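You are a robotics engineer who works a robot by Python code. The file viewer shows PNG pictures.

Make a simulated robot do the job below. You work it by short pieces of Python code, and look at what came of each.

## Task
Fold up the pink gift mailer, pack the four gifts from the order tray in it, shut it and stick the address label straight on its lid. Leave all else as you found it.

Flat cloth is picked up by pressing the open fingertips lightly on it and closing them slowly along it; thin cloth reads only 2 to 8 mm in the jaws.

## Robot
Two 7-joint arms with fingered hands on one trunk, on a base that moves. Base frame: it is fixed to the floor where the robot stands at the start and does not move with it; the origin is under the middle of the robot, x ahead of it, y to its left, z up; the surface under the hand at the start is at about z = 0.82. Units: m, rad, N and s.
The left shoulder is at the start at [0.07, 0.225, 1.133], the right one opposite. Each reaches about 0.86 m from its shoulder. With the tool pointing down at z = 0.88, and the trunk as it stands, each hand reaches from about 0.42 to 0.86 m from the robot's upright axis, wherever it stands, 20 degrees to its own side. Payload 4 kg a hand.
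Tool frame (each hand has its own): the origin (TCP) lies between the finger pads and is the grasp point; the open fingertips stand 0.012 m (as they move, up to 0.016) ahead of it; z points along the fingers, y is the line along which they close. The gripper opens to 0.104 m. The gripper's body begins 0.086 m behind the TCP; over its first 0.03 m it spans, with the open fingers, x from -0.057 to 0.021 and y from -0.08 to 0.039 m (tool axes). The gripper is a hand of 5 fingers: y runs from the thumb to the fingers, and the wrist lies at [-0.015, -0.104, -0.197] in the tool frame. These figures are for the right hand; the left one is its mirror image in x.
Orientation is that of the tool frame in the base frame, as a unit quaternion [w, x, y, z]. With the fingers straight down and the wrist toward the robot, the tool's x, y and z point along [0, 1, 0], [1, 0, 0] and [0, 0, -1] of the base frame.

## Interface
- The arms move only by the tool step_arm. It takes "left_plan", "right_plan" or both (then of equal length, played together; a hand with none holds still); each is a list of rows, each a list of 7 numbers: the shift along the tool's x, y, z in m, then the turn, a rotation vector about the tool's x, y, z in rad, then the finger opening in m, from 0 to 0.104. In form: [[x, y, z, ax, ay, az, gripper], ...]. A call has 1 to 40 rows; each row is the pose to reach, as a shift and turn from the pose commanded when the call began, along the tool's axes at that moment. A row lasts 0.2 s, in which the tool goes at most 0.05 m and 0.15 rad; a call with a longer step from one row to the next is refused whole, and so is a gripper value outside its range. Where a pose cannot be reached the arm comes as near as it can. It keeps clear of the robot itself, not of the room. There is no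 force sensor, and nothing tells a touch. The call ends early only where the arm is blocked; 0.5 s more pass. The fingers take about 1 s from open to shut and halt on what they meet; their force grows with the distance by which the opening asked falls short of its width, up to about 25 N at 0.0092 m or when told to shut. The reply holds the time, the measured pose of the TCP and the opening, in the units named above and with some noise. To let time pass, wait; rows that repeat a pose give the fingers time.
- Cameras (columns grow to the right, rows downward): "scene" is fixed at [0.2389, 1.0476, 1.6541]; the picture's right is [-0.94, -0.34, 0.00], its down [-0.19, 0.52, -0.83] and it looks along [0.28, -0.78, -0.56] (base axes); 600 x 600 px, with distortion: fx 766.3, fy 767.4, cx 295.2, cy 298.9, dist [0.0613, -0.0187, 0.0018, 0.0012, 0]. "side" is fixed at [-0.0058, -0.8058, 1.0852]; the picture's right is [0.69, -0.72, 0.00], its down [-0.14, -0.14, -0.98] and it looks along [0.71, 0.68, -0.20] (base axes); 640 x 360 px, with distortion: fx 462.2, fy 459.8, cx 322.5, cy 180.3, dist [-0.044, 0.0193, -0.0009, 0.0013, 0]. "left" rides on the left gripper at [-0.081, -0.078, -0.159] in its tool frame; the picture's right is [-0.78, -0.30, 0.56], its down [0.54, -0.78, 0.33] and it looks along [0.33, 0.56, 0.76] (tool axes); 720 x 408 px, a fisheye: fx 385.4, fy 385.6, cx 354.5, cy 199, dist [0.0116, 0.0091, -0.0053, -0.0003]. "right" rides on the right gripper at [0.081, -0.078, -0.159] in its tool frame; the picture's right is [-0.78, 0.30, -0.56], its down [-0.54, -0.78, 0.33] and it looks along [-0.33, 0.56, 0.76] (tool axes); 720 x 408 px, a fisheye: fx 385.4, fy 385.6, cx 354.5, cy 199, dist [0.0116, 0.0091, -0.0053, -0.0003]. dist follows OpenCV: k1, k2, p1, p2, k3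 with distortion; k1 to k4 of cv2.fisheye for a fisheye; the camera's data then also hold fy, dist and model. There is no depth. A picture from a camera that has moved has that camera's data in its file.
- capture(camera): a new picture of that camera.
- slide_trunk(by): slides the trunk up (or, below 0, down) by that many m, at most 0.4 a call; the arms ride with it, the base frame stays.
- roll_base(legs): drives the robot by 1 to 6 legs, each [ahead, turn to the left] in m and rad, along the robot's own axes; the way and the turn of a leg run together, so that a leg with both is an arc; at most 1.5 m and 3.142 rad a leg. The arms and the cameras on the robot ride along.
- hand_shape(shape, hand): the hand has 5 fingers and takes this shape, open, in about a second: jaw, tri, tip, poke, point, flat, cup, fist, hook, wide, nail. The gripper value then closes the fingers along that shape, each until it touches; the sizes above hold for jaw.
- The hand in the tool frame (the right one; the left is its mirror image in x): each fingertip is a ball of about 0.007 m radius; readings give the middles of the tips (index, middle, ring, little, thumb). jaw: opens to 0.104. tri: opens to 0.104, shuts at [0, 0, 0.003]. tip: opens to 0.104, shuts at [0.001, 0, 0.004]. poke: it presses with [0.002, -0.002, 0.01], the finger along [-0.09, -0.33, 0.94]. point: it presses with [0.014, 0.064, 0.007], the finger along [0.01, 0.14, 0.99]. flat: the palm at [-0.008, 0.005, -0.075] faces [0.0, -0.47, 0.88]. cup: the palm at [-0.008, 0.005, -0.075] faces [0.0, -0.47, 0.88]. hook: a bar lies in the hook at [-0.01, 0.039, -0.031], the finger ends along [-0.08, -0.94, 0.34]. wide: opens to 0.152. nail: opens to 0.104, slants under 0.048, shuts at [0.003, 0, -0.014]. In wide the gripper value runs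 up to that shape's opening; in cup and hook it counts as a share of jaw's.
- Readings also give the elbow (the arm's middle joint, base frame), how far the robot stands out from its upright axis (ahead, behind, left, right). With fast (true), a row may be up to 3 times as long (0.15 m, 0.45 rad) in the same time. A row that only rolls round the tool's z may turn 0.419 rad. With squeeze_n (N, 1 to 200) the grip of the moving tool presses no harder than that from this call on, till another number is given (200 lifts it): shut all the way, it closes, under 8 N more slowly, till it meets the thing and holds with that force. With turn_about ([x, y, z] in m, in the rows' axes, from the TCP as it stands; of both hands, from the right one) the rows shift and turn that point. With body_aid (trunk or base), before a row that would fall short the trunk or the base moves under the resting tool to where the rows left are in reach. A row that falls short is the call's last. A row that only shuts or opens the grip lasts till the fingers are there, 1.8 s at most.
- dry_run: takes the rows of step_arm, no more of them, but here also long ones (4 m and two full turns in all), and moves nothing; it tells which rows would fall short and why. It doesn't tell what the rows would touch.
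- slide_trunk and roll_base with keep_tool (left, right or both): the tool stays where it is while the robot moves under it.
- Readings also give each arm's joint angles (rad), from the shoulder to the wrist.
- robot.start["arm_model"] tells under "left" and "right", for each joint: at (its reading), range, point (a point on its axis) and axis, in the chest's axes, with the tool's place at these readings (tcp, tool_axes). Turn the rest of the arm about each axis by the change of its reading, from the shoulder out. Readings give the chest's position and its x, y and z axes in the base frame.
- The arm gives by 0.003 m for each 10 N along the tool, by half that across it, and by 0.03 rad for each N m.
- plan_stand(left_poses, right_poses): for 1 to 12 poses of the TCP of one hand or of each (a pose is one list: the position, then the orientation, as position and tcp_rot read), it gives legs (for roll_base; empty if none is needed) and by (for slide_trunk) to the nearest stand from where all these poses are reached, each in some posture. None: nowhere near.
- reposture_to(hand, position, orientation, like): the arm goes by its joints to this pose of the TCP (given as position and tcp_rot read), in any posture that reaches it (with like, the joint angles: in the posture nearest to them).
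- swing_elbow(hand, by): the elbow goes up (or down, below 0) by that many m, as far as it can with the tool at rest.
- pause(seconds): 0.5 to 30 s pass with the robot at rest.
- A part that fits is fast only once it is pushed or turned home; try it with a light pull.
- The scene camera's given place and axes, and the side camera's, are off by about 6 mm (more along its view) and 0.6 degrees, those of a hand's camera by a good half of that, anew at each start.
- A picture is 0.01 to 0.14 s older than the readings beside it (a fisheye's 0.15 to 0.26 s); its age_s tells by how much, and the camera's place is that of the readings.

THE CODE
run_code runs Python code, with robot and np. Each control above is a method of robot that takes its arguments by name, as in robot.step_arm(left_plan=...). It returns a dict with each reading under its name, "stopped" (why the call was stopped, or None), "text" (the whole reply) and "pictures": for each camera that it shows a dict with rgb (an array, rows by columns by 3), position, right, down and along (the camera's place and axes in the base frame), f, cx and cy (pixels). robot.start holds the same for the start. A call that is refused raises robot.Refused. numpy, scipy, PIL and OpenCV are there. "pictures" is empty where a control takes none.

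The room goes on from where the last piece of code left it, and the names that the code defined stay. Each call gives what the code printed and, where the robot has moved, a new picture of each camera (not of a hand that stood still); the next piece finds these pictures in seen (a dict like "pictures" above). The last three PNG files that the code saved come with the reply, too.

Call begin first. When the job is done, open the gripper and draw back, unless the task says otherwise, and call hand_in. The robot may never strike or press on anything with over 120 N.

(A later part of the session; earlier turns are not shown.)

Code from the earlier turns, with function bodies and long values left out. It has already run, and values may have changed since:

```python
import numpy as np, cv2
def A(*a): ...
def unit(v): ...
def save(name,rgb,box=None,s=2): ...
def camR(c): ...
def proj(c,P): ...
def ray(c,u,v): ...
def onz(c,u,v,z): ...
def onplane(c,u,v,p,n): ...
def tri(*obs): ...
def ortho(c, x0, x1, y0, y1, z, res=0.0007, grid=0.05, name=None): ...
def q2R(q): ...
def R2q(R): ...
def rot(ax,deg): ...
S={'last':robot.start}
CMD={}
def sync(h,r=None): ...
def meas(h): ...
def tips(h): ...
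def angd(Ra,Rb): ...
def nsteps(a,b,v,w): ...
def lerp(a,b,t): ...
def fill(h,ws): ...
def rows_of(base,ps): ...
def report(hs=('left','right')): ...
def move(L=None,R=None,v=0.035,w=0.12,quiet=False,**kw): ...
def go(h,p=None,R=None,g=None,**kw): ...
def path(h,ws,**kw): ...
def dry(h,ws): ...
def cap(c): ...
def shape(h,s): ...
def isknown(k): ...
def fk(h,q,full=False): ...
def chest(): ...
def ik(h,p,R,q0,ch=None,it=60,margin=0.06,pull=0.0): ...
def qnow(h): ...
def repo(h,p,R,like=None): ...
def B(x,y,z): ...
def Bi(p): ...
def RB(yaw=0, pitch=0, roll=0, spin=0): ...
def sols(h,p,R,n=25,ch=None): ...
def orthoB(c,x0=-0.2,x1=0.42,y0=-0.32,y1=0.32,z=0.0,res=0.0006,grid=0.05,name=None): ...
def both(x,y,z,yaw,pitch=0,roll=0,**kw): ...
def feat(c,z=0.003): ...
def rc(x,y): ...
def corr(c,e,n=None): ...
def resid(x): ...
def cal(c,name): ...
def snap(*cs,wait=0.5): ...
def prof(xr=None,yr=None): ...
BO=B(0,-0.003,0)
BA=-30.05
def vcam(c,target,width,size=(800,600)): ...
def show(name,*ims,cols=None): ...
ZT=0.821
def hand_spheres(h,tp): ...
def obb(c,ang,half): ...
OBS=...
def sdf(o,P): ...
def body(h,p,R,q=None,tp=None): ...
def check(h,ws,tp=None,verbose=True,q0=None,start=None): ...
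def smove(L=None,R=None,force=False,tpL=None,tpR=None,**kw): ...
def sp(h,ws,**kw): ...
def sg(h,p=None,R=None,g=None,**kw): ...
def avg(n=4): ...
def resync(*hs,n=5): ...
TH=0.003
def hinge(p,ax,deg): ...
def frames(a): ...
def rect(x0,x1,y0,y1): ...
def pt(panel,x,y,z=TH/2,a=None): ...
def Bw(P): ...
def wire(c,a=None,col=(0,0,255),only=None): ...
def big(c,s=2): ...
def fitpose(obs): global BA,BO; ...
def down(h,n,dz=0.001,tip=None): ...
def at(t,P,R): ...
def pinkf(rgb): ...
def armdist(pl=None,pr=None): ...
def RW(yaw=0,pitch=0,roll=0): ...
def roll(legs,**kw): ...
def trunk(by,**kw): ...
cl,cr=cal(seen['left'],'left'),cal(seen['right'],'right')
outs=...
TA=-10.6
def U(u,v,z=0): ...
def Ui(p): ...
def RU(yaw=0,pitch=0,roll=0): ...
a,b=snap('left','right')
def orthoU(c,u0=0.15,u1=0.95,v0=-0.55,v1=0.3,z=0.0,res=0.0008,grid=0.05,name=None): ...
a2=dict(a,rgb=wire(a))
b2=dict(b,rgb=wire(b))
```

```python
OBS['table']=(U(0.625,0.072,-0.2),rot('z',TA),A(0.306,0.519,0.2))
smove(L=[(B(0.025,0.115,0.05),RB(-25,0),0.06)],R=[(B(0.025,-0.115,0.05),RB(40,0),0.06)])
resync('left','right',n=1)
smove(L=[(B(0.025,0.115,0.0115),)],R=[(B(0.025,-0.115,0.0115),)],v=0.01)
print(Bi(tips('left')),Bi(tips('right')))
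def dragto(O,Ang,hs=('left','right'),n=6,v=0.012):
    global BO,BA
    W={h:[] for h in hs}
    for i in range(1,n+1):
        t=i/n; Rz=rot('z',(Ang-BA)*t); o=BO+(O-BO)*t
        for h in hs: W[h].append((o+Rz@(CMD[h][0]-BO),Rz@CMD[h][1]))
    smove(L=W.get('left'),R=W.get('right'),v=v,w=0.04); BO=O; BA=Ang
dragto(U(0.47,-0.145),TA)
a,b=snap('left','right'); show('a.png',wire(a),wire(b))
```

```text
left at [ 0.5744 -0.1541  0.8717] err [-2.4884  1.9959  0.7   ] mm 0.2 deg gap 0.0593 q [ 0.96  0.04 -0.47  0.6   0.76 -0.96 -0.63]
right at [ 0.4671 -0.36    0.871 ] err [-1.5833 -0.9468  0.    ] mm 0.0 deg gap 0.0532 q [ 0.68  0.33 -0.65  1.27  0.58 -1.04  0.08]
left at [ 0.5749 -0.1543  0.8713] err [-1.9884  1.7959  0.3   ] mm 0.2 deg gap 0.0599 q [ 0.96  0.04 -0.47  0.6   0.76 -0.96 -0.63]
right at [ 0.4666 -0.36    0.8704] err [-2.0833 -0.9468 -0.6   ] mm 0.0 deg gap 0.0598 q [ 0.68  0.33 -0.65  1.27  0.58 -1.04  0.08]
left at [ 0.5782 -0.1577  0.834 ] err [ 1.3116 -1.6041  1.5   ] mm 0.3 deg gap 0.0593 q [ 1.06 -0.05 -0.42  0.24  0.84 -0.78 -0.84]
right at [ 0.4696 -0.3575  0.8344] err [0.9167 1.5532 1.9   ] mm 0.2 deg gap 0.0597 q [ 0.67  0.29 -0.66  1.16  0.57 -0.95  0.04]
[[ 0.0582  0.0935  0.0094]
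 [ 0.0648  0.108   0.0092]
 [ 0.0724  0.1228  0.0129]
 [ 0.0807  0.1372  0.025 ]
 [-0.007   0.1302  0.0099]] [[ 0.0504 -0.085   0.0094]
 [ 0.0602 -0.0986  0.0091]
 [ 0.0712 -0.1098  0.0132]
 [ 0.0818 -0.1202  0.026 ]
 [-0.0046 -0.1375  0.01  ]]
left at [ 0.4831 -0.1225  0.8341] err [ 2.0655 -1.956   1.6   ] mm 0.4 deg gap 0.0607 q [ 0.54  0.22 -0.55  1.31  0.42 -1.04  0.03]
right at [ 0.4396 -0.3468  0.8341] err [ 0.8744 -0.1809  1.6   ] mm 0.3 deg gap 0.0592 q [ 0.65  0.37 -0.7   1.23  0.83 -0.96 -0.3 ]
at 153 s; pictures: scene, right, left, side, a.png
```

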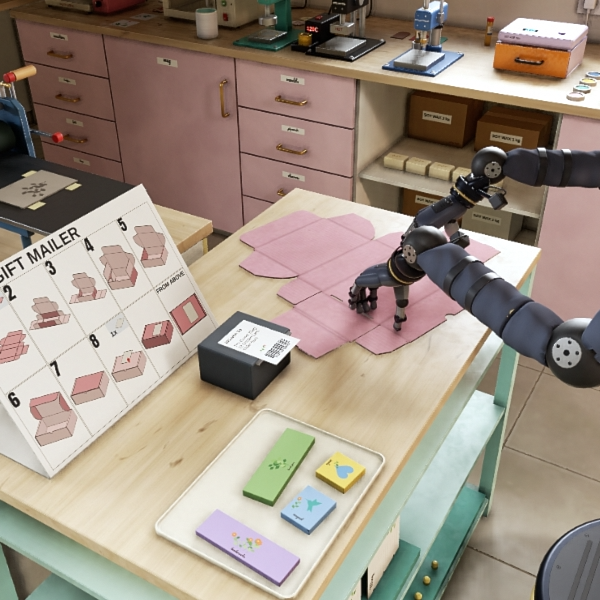

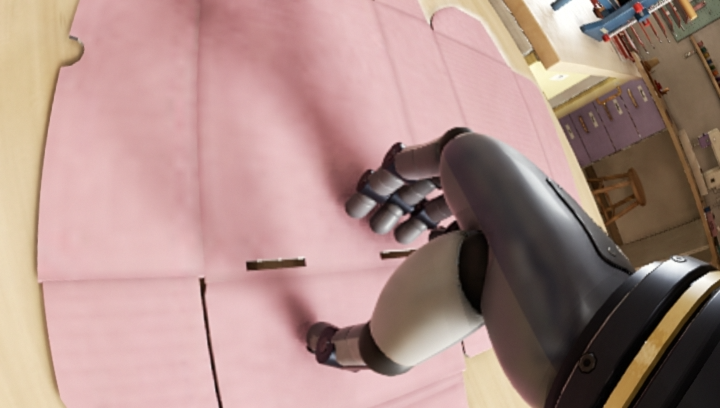

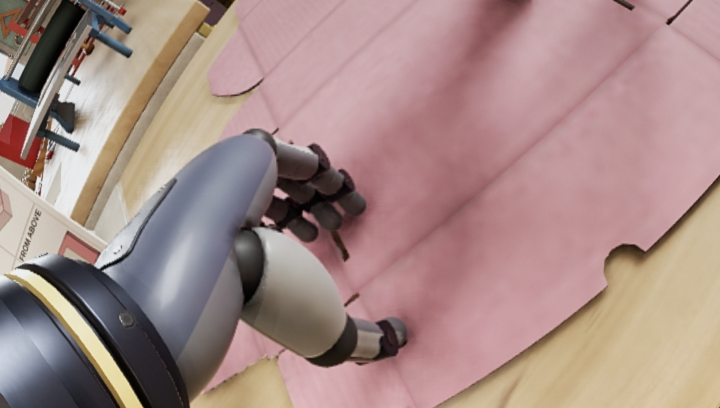

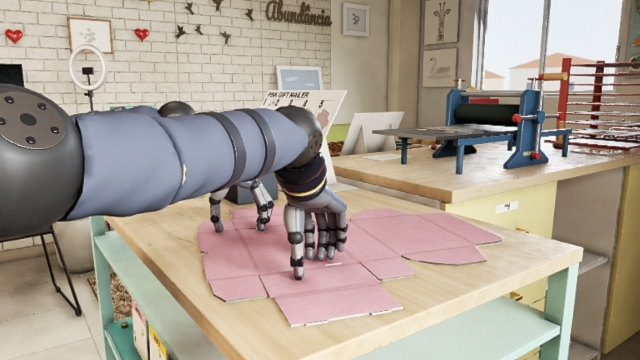

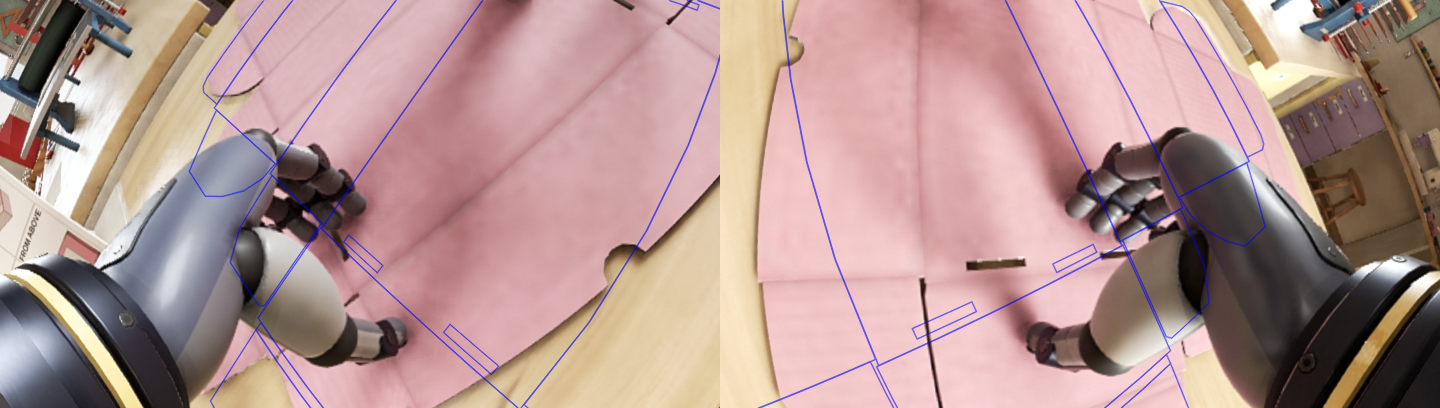

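```python
BO=A(0.5007,-0.2458,ZT); BA=-28.06
smove(L=[(CMD['left'][0]+A(0,0,.02),None,0.104)],R=[(CMD['right'][0]+A(0,0,.02),None,0.104)])
smove(L=[(B(-0.02,0.10,0.03),RB(-15,0))],R=[(B(0.0,-0.115,0.03),RB(40,0))])
resync('left','right',n=1)
smove(L=[(B(-0.02,0.10,0.0095),)],R=[(B(0.0,-0.115,0.0095),)],v=0.01)
print(Bi(tips('left')),Bi(tips('right')))
BO0,BA0=BO.copy(),BA
dragto(BO+rot('z',TA)@A(-0.015,0,0),BA+3)
a,b=snap('left','right'); show('a.png',wire(a),wire(b))
```

```text
left at [ 0.4822 -0.1212  0.8517] err [ 1.1655 -0.656  -0.8   ] mm 0.0 deg gap 0.0973 q [ 0.55  0.22 -0.54  1.35  0.42 -1.09  0.04]
right at [ 0.4395 -0.3473  0.8523] err [ 0.7744 -0.6809 -0.2   ] mm 0.2 deg gap 0.0981 q [ 0.66  0.39 -0.69  1.28  0.83 -1.   -0.27]
left at [ 0.5316 -0.1501  0.8503] err [ 1.5095 -1.9535 -0.7   ] mm 0.3 deg gap 0.1037 q [ 0.74  0.13 -0.56  0.99  0.59 -0.98 -0.22]
right at [ 0.4478 -0.3464  0.8517] err [1.1955 0.8824 0.7   ] mm 0.2 deg gap 0.101 q [ 0.61  0.33 -0.66  1.33  0.53 -1.03  0.12]
left at [ 0.5315 -0.1499  0.8506] err [ 1.4095 -1.7535 -0.4   ] mm 0.2 deg gap 0.1037 q [ 0.74  0.13 -0.56  1.    0.59 -0.98 -0.22]
right at [ 0.4476 -0.3466  0.852 ] err [0.9955 0.6824 1.    ] mm 0.2 deg gap 0.101 q [ 0.61  0.33 -0.66  1.33  0.53 -1.03  0.12]
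left at [ 0.5295 -0.149   0.8336] err [-0.5905 -0.8535  3.1   ] mm 0.4 deg gap 0.1031 q [ 0.73  0.12 -0.56  0.95  0.59 -0.93 -0.24]
right at [ 0.4459 -0.3476  0.8351] err [-0.7045 -0.3176  4.6   ] mm 0.6 deg gap 0.1009 q [ 0.6   0.32 -0.66  1.29  0.52 -0.97  0.11]
[[ 0.0346  0.0782  0.0095]
 [ 0.0399  0.0944  0.0091]
 [ 0.0443  0.1091  0.012 ]
 [ 0.0448  0.1263  0.0321]
 [-0.0779  0.1143  0.0112]] [[ 0.0394 -0.0741  0.0115]
 [ 0.0518 -0.0875  0.0112]
 [ 0.0628 -0.0974  0.0145]
 [ 0.0709 -0.1121  0.0331]
 [-0.0454 -0.1536  0.0113]]
left at [ 0.5105 -0.1445  0.8338] err [ 0.3046 -0.5171  3.3   ] mm 0.8 deg gap 0.1036 q [ 0.65  0.16 -0.56  1.11  0.51 -0.97 -0.12]
right at [ 0.4379 -0.348   0.8336] err [ 0.6542 -0.7848  3.1   ] mm 0.9 deg gap 0.0981 q [ 0.58  0.35 -0.66  1.32  0.56 -0.96  0.06]
at 159 s; pictures: scene, right, left, side, a.png
```

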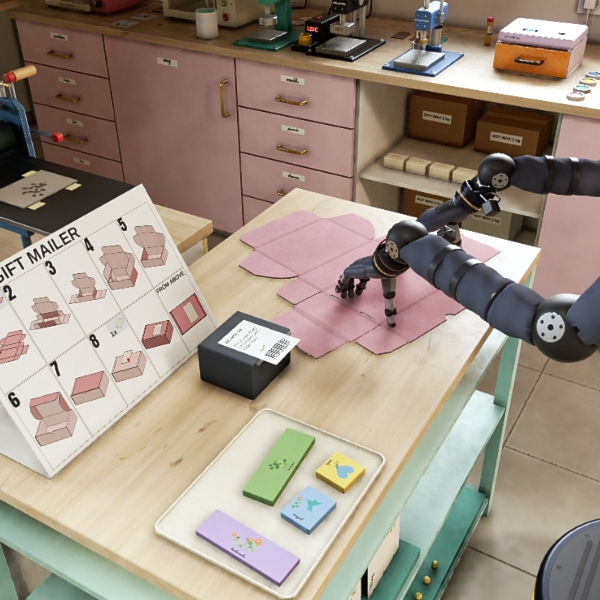

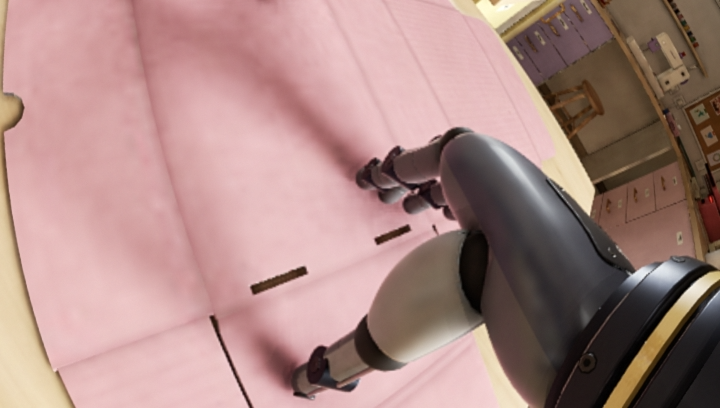

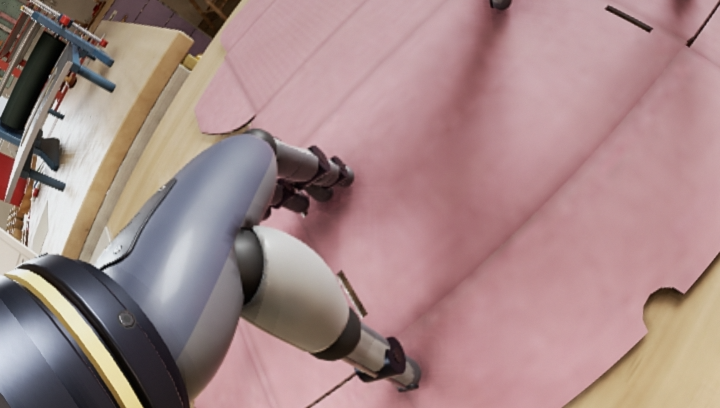

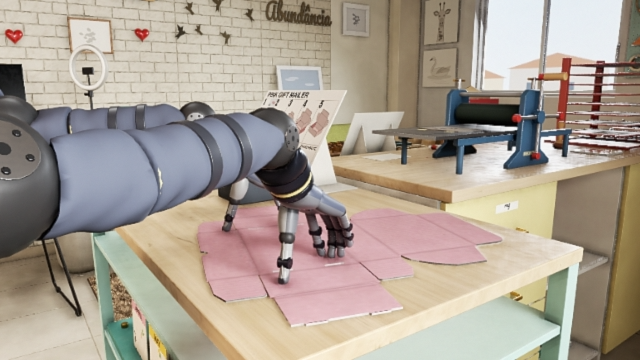

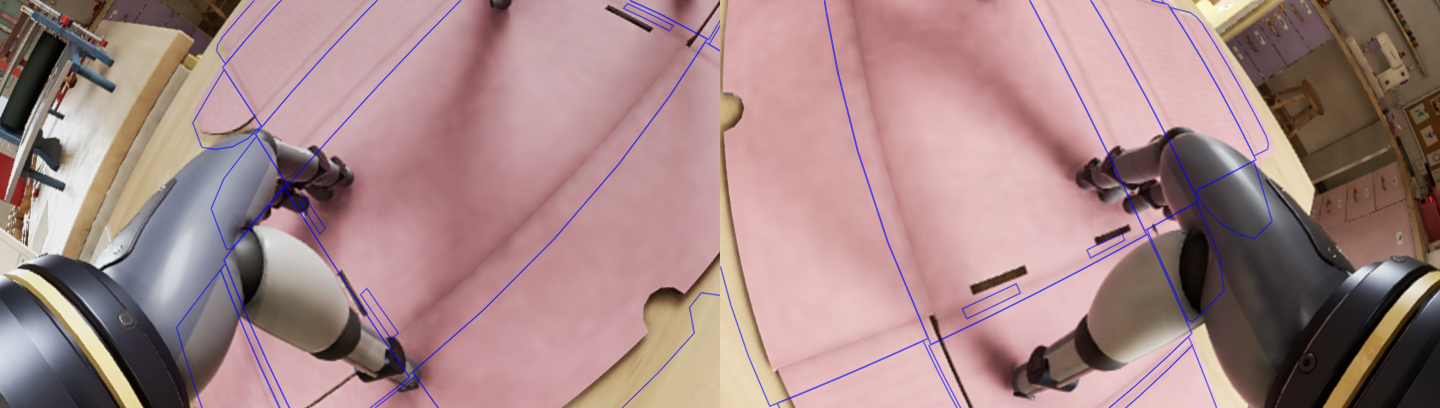

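```python
BO,BA=BO0.copy(),BA0
smove(L=[(CMD['left'][0]+A(0,0,.12),)],R=[(CMD['right'][0]+A(0,0,.12),)])
roll([[0.1,0]])
MID={'right':A(-0.0113,0.0588,0.004),'left':A(0.0111,0.0588,0.004)}
Rh=RB(0,-6)
wl=[at(MID['left'],B(0.088,0.228,0.12),Rh),at(MID['left'],B(0.088,0.228,0.025),Rh)]
wr=[at(MID['right'],B(0.088,-0.228,0.12),Rh),at(MID['right'],B(0.088,-0.228,0.025),Rh)]
check('left',wl); check('right',wr)
smove(L=wl,R=wr); resync('left','right',n=1)
a,b=snap('left','right'); show('a.png',wire(a),wire(b))
```

```text
left at [ 0.5104 -0.1435  0.9511] err [0.2046 0.4829 0.6   ] mm 0.4 deg gap 0.1037 q [ 0.76  0.22 -0.56  1.35  0.56 -1.27  0.  ]
right at [ 0.4377 -0.347   0.9511] err [0.4542 0.2152 0.6   ] mm 0.5 deg gap 0.0985 q [ 0.7   0.4  -0.62  1.55  0.62 -1.28  0.14]
None [-0.05, -0.1216, -0.195] {}
left check: ikerr 0.0000 (first None) jointmargin 0.63 qend [ 0.68  0.29 -0.51  1.16  0.51 -1.14  0.03] {('table', 'tip'): (0.0177, 'tip1', 1)} 
right check: ikerr 0.0000 (first None) jointmargin 0.32 qend [ 0.33  0.5  -0.52  1.77  0.21 -1.43  0.84] {('table', 'tip'): (0.0176, 'tip1', 1)} 
left at [ 0.6291 -0.0684  0.8553] err [-0.0498  0.0792 -0.8244] mm 0.2 deg gap 0.1037 q [ 0.68  0.28 -0.5   1.16  0.51 -1.14  0.02]
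right at [ 0.4242 -0.4516  0.8555] err [-0.9861 -0.4881 -0.6244] mm 0.4 deg gap 0.0985 q [ 0.33  0.49 -0.5   1.76  0.2  -1.43  0.82]
left at [ 0.6295 -0.0684  0.8553] err [ 0.3502  0.0792 -0.8244] mm 0.1 deg gap 0.1037 q [ 0.68  0.28 -0.5   1.16  0.51 -1.14  0.02]
right at [ 0.4243 -0.4516  0.8553] err [-0.8861 -0.4881 -0.8244] mm 0.4 deg gap 0.0985 q [ 0.33  0.49 -0.5   1.76  0.2  -1.43  0.82]
at 167 s; pictures: scene, right, left, side, a.png
```

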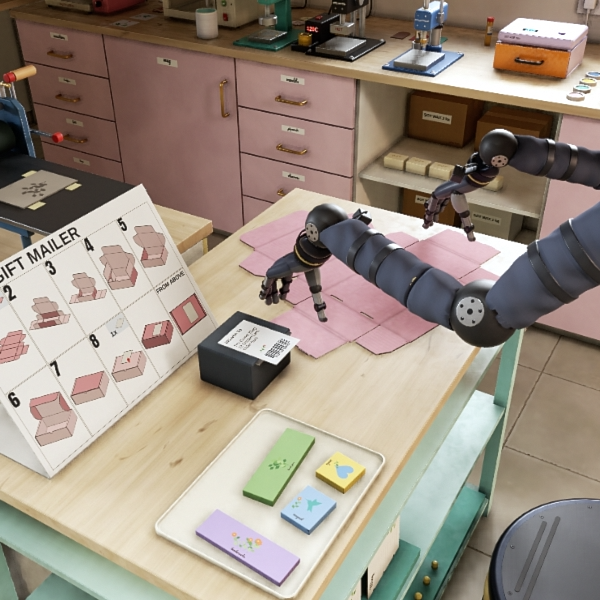

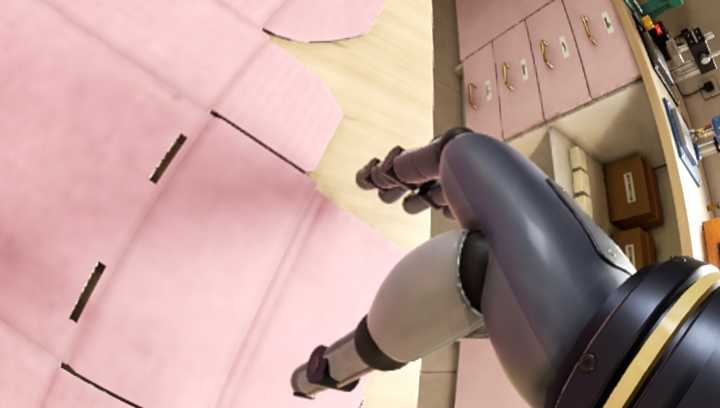

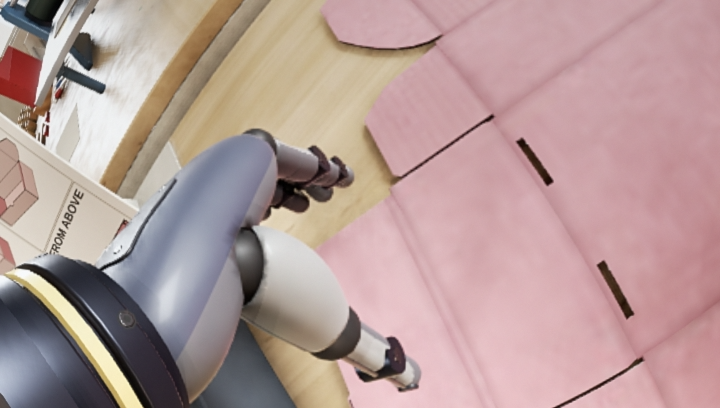

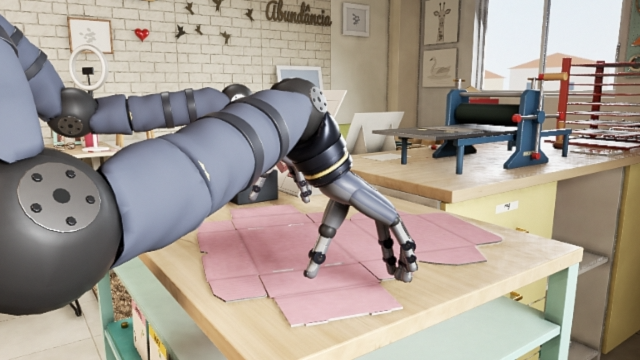

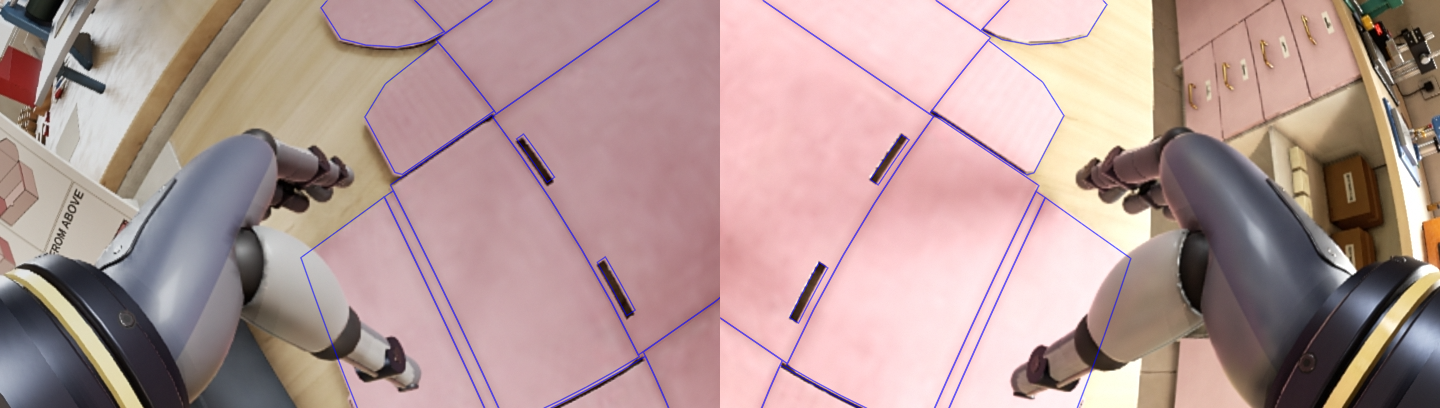

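```python
smove(L=[at(MID['left'],B(0.086,0.228,0.007),Rh),at(MID['left'],B(0.077,0.228,0.007),Rh)],R=[at(MID['right'],B(0.086,-0.228,0.007),Rh),at(MID['right'],B(0.077,-0.228,0.007),Rh)],v=0.005)
print(Bi(tips('left')),Bi(tips('right')))
dragto(U(0.455,-0.148),TA,v=0.008)
a,b=snap('left','right'); show('a.png',wire(a),wire(b))
```

```text
left at [ 0.6213 -0.0631  0.838 ] err [ 1.8572  0.2048 -0.1244] mm 0.1 deg gap 0.1037 q [ 0.64  0.3  -0.5   1.17  0.5  -1.11  0.02]
right at [ 0.4155 -0.4459  0.8362] err [ 0.0209  0.0375 -1.9244] mm 0.4 deg gap 0.0985 q [ 0.29  0.5  -0.52  1.77  0.17 -1.39  0.86]
[[ 0.078   0.212   0.0075]
 [ 0.0791  0.229   0.0065]
 [ 0.0796  0.2444  0.0099]
 [ 0.078   0.2611  0.0304]
 [-0.0391  0.2178  0.0222]] [[ 0.0756 -0.2104  0.0065]
 [ 0.0775 -0.2285  0.0051]
 [ 0.0788 -0.2433  0.0091]
 [ 0.0776 -0.2598  0.0278]
 [-0.0399 -0.2169  0.0188]]
left at [ 0.4792 -0.0199  0.8387] err [ 0.6732 -0.4423  0.5756] mm 0.5 deg gap 0.1033 q [ 0.18  0.42 -0.41  1.84  0.22 -1.33  0.5 ]
right at [ 0.3994 -0.4458  0.8388] err [ 0.6345 -0.1415  0.6756] mm 0.6 deg gap 0.0985 q [ 0.26  0.62 -0.54  1.82  0.36 -1.25  0.61]
at 175 s; pictures: scene, right, left, side, a.png
```

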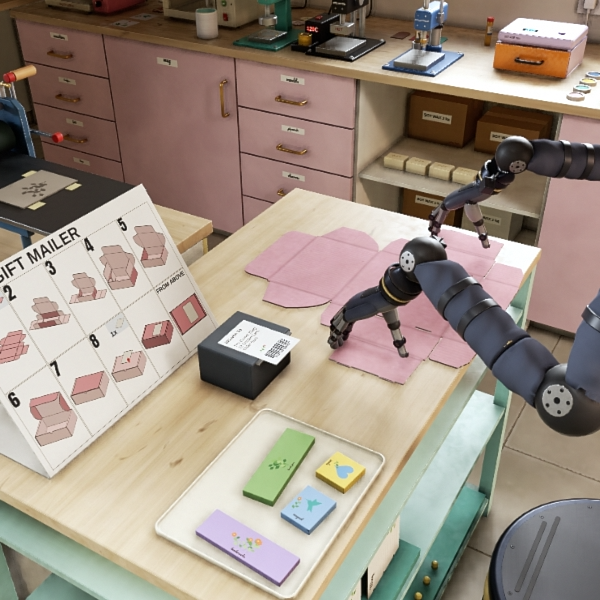

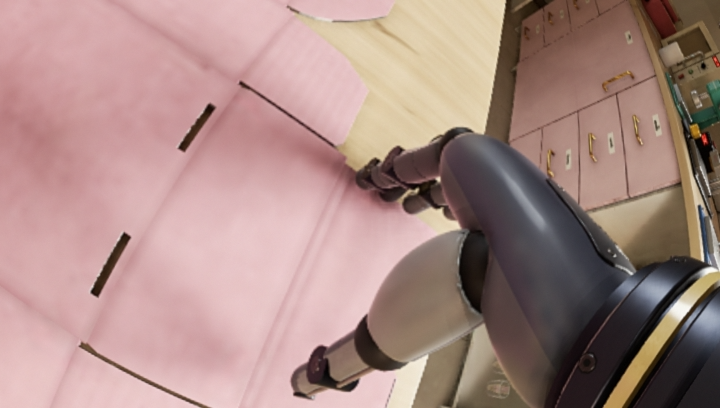

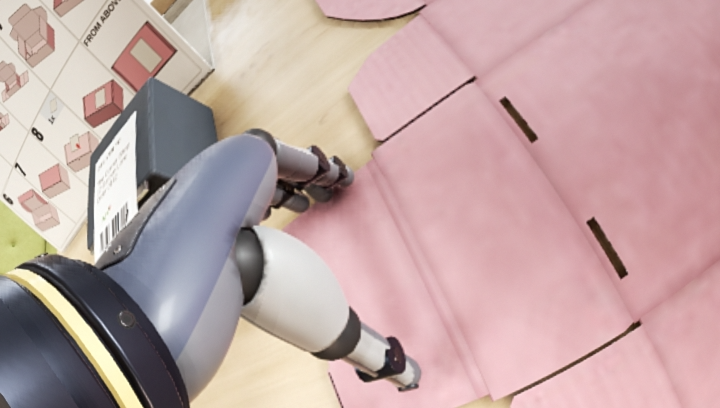

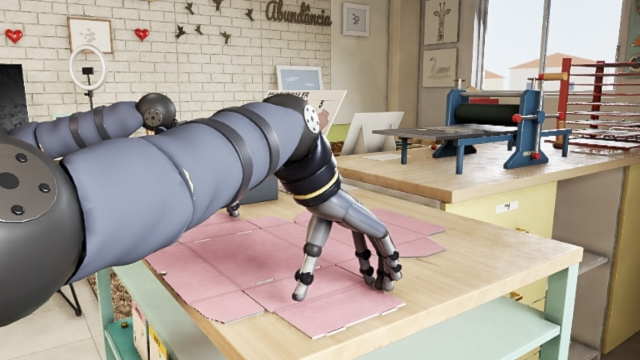

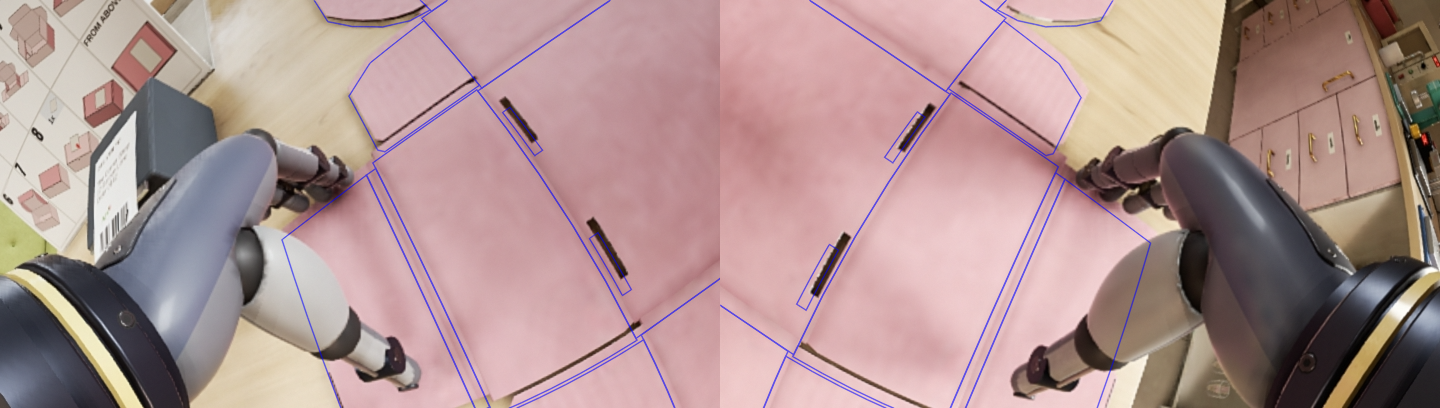

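```python
fitpose([(a,518.5,119,(0.0405,0.1114,TH)),(a,607,247,(-0.0405,0.1114,TH)),(b,197,127,(0.0405,-0.1114,TH)),(b,110.5,264,(-0.0405,-0.1114,TH))])
print(Ui(BO)); print(Bi(tips('left')),Bi(tips('right')))
S['last']=robot.roll_base(legs=[[-0.1,0]],keep_tool='both'); report(); print(S['last']['robot x, y, heading'])
```

```text
pose [ 0.4269 -0.2331  0.821 ] -10.30120900024867 res [-0.3 -0.8  0.7  0.3 -0.4 -0.3 -0.2  0.1]
[ 0.4625 -0.1506  0.    ]
[[ 0.0692  0.2139  0.0089]
 [ 0.0701  0.2306  0.0079]
 [ 0.0711  0.2463  0.0111]
 [ 0.0694  0.2632  0.0315]
 [-0.0479  0.2208  0.0224]] [[ 0.0678 -0.2085  0.0093]
 [ 0.0706 -0.2259  0.008 ]
 [ 0.0707 -0.2414  0.0121]
 [ 0.0693 -0.2578  0.0309]
 [-0.0478 -0.2137  0.0216]]
left at [ 0.4788 -0.0192  0.839 ] err [0.2732 0.2577 0.8756] mm 0.5 deg gap 0.1039 q [ 0.46  0.32 -0.43  1.45  0.26 -1.24  0.39]
right at [ 0.3992 -0.4463  0.8395] err [ 0.4345 -0.6415  1.3756] mm 0.4 deg gap 0.098 q [ 0.53  0.47 -0.57  1.42  0.41 -1.18  0.45]
[-0.1493, -0.1009, -0.195]
at 177 s; pictures: scene, side
```

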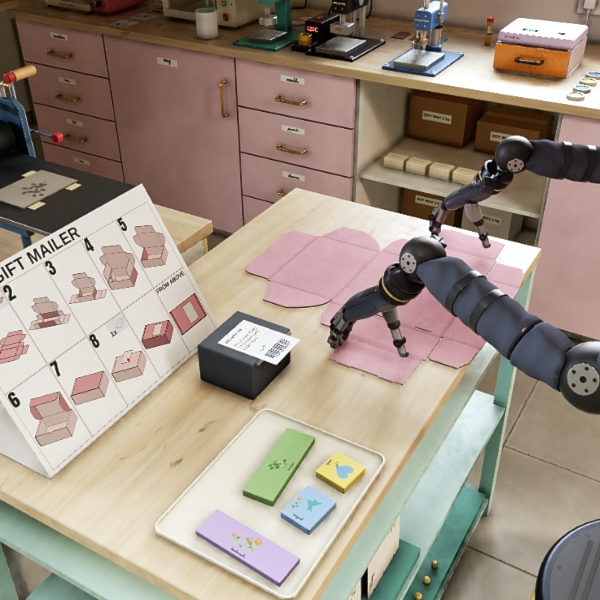

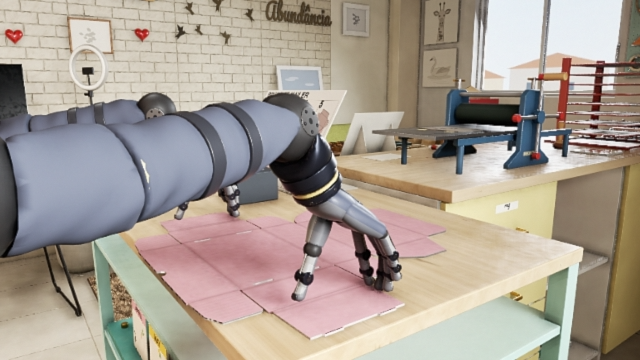

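```python
dragto(U(0.362,-0.148),TA,v=0.008)
a,b=snap('left','right'); show('a.png',wire(a),wire(b))
```

```text
left at [0.3819 0.0008 0.8386] err [ 0.5554 -0.4657  0.4756] mm 0.5 deg gap 0.1039 q [ 0.18  0.42 -0.4   1.84  0.22 -1.33  0.49]
right at [ 0.3008 -0.4242  0.8387] err [1.4382 0.3133 0.5756] mm 0.5 deg gap 0.1031 q [ 0.25  0.61 -0.53  1.83  0.34 -1.25  0.6 ]
at 182 s; pictures: scene, right, left, side, a.png
```

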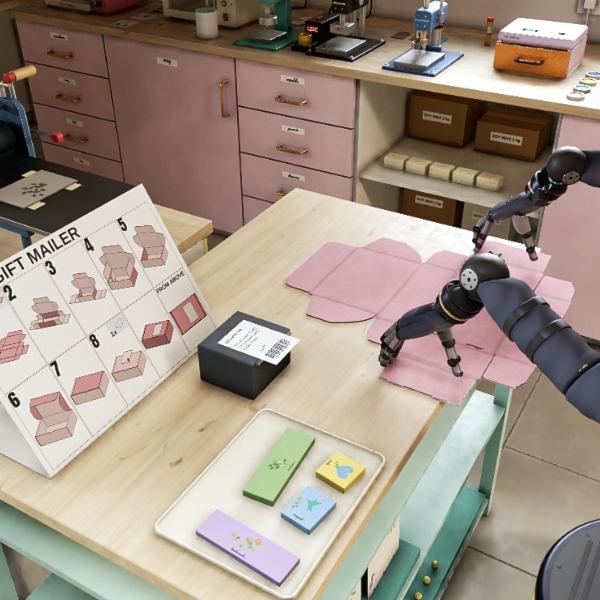

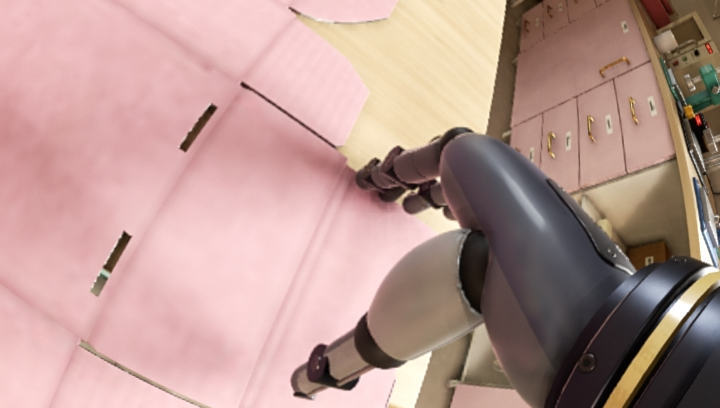

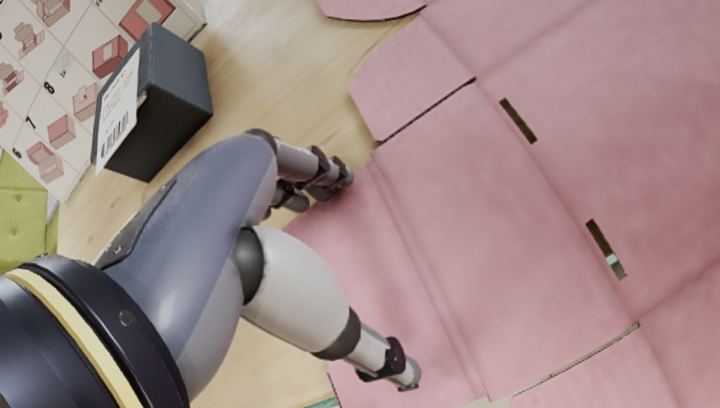

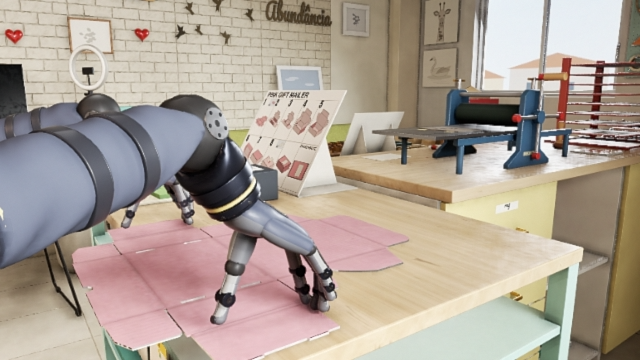

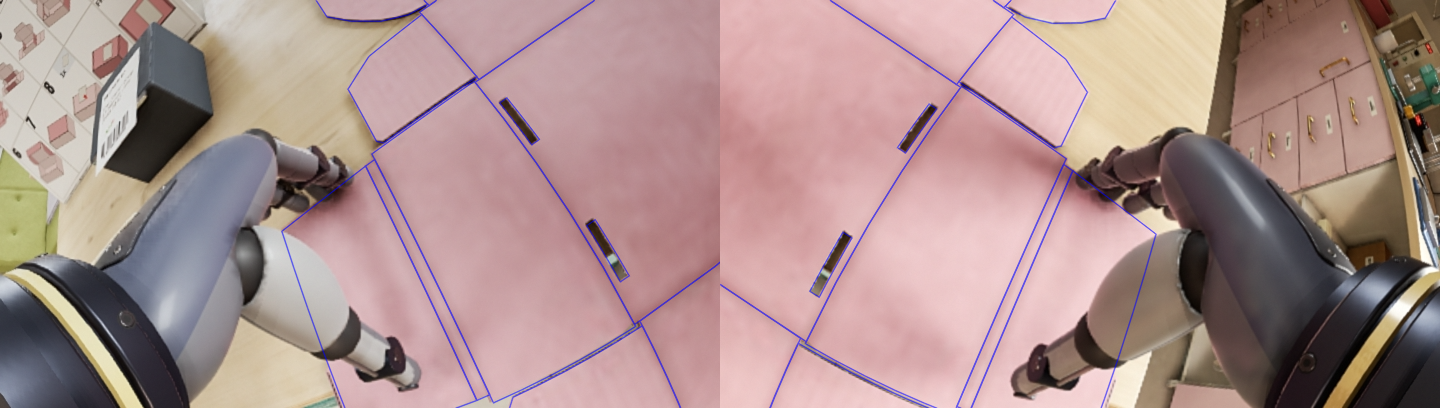

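```python
smove(L=[(CMD['left'][0]+A(0,0,.01)+rot('z',TA)@A(.004,0,0),),(CMD['left'][0]+A(0,0,.07),)],R=[(CMD['right'][0]+A(0,0,.01)+rot('z',TA)@A(.004,0,0),),(CMD['right'][0]+A(0,0,.07),)],v=0.015)
roll([[-0.07,0]])
shape('right','nail'); go('right',g=0.046)
THN=A(S['last']['right_fingertips'][4]); print(S['last']['right_fingertips'])
smove(L=[(B(0.03,0.075,0.05),RB(-60,0),0.06)],R=[at(THN,B(-0.18,-0.05,0.07),RB(0,25))])
resync('left','right',n=1)
a,b=snap('left','right'); show('a.png',wire(a),wire(b))
```

```text
left at [0.3807 0.0013 0.9089] err [-0.6446  0.0343  0.7756] mm 0.5 deg gap 0.1039 q [ 0.26  0.44 -0.36  1.99  0.29 -1.54  0.48]
right at [ 0.301  -0.4243  0.9079] err [ 1.6382  0.2133 -0.2244] mm 0.3 deg gap 0.1031 q [ 0.33  0.64 -0.48  1.96  0.43 -1.45  0.61]
None [-0.216, -0.0851, -0.201] {}
right at [ 0.2331 -0.4106  0.9074] err [-1.9  0.7 -0.3] mm 0.1 deg gap 0.0469 q [ 0.33  0.64 -0.48  1.96  0.43 -1.45  0.61]
[[0.0009, 0.0283, -0.0142], [-0.009, -0.0042, -0.0488], [-0.0252, -0.0068, -0.056], [-0.0369, -0.0077, -0.0619], [0.0009, -0.0309, -0.0134]]
left at [ 0.3704 -0.1437  0.8726] err [-1.4822  0.1632  1.6   ] mm 0.1 deg gap 0.0608 q [ 0.64  0.28 -0.64  1.34  0.89 -1.17 -0.55]
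right at [ 0.173  -0.2343  0.891 ] err [-2.3998  0.8783 -0.9144] mm 0.2 deg gap 0.046 q [-0.09  0.38 -0.86  2.17 -0.72 -1.17  1.02]
left at [ 0.3705 -0.1436  0.8726] err [-1.3822  0.2632  1.6   ] mm 0.1 deg gap 0.0612 q [ 0.64  0.27 -0.64  1.34  0.89 -1.17 -0.55]
right at [ 0.173  -0.2342  0.8912] err [-2.3998  0.9783 -0.7144] mm 0.2 deg gap 0.046 q [-0.09  0.38 -0.86  2.17 -0.71 -1.17  1.02]
at 191 s; pictures: scene, right, left, side, a.png
```

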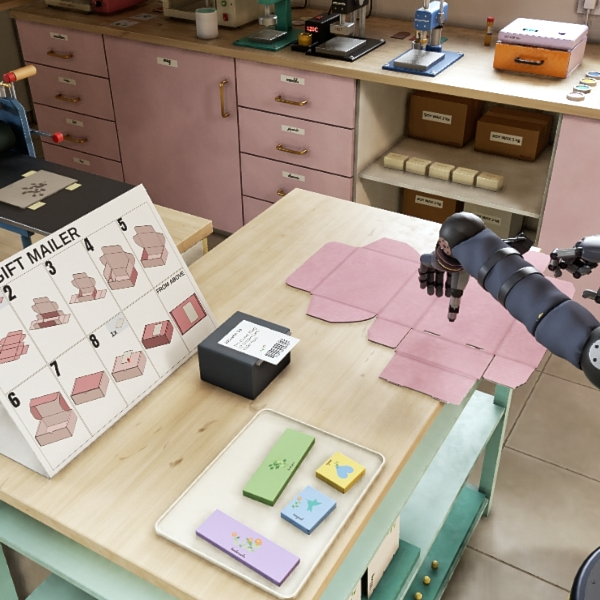

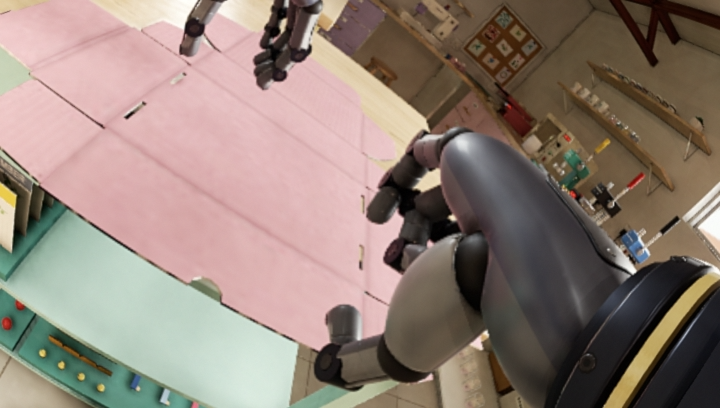

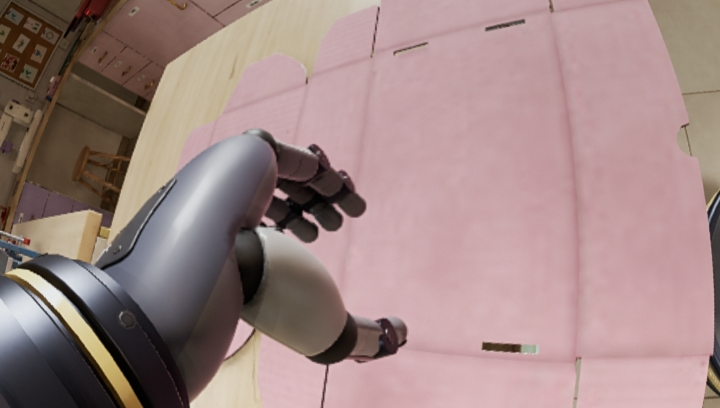

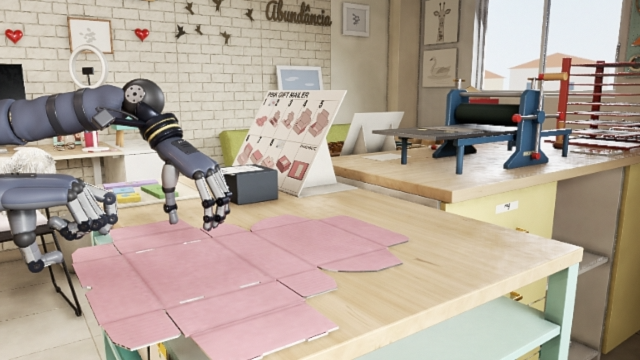

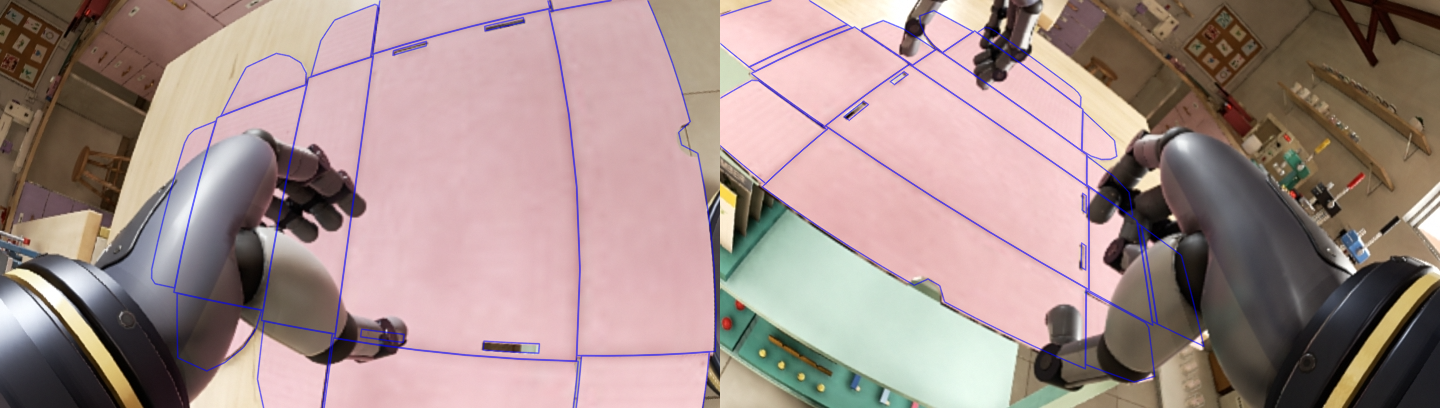

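```python
sg('left',B(0.03,0.075,0.0105),v=0.01)
Rf=RB(0,28); y=-0.04
def fpt(th,r=0.064,off=0.0085,y=y):
    t=np.radians(th); return B(-0.0765-r*np.cos(t)-off*np.sin(t),y,0.0015+r*np.sin(t)-off*np.cos(t))
sp('right',[at(THN,B(-0.172,y,-0.012),Rf),at(THN,B(-0.141,y,-0.012),Rf)],v=0.015)
sp('right',[at(THN,fpt(th),Rf) for th in range(0,46,9)],v=0.008)
d1,a1=snap('side','left')
sp('right',[at(THN,fpt(th),Rf) for th in range(54,91,9)],v=0.008)
d2,a2=snap('side','left')
sp('right',[at(THN,fpt(th,off=0.012),Rf) for th in range(80,19,-10)],v=0.012)
d3,a3=snap('side','left')
t=B(-0.08,-0.1,0.03)
show('a.png',*[wire(vcam(d,t,0.35,(560,420)),dict(F=f),only=['F','FR','base']) for d,f in ((d1,45),(d2,90),(d3,60))],*[cv2.resize(wire(a,dict(F=f),only=['F','FL','base'])[:,176:],(560,420)) for a,f in ((a1,45),(a2,90),(a3,60))],cols=3)
```

```text
left at [ 0.3716 -0.1445  0.8349] err [-0.2822 -0.6368  3.4   ] mm 0.3 deg gap 0.0612 q [ 0.62  0.25 -0.65  1.23  0.89 -1.08 -0.62]
right at [ 0.2158 -0.2337  0.811 ] err [ 0.3186 -1.1943 -0.6752] mm 0.1 deg gap 0.046 q [-0.04  0.32 -0.85  1.82 -0.86 -0.94  1.25]
right at [ 0.2269 -0.2367  0.8638] err [-1.5903 -1.7597 -0.6196] mm 0.4 deg gap 0.0457 q [ 0.    0.32 -0.84  1.96 -0.74 -1.03  1.1 ]
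right at [ 0.2699 -0.243   0.8915] err [-0.6258 -0.193   2.3248] mm 0.3 deg gap 0.0456 q [ 0.13  0.3  -0.81  1.93 -0.61 -1.07  1.02]
right at [ 0.2149 -0.2345  0.8388] err [-0.8324 -1.9473  3.0118] mm 0.4 deg gap 0.0464 q [-0.03  0.33 -0.86  1.9  -0.82 -0.99  1.19]
at 204 s; pictures: scene, right, left, side, a.png
```

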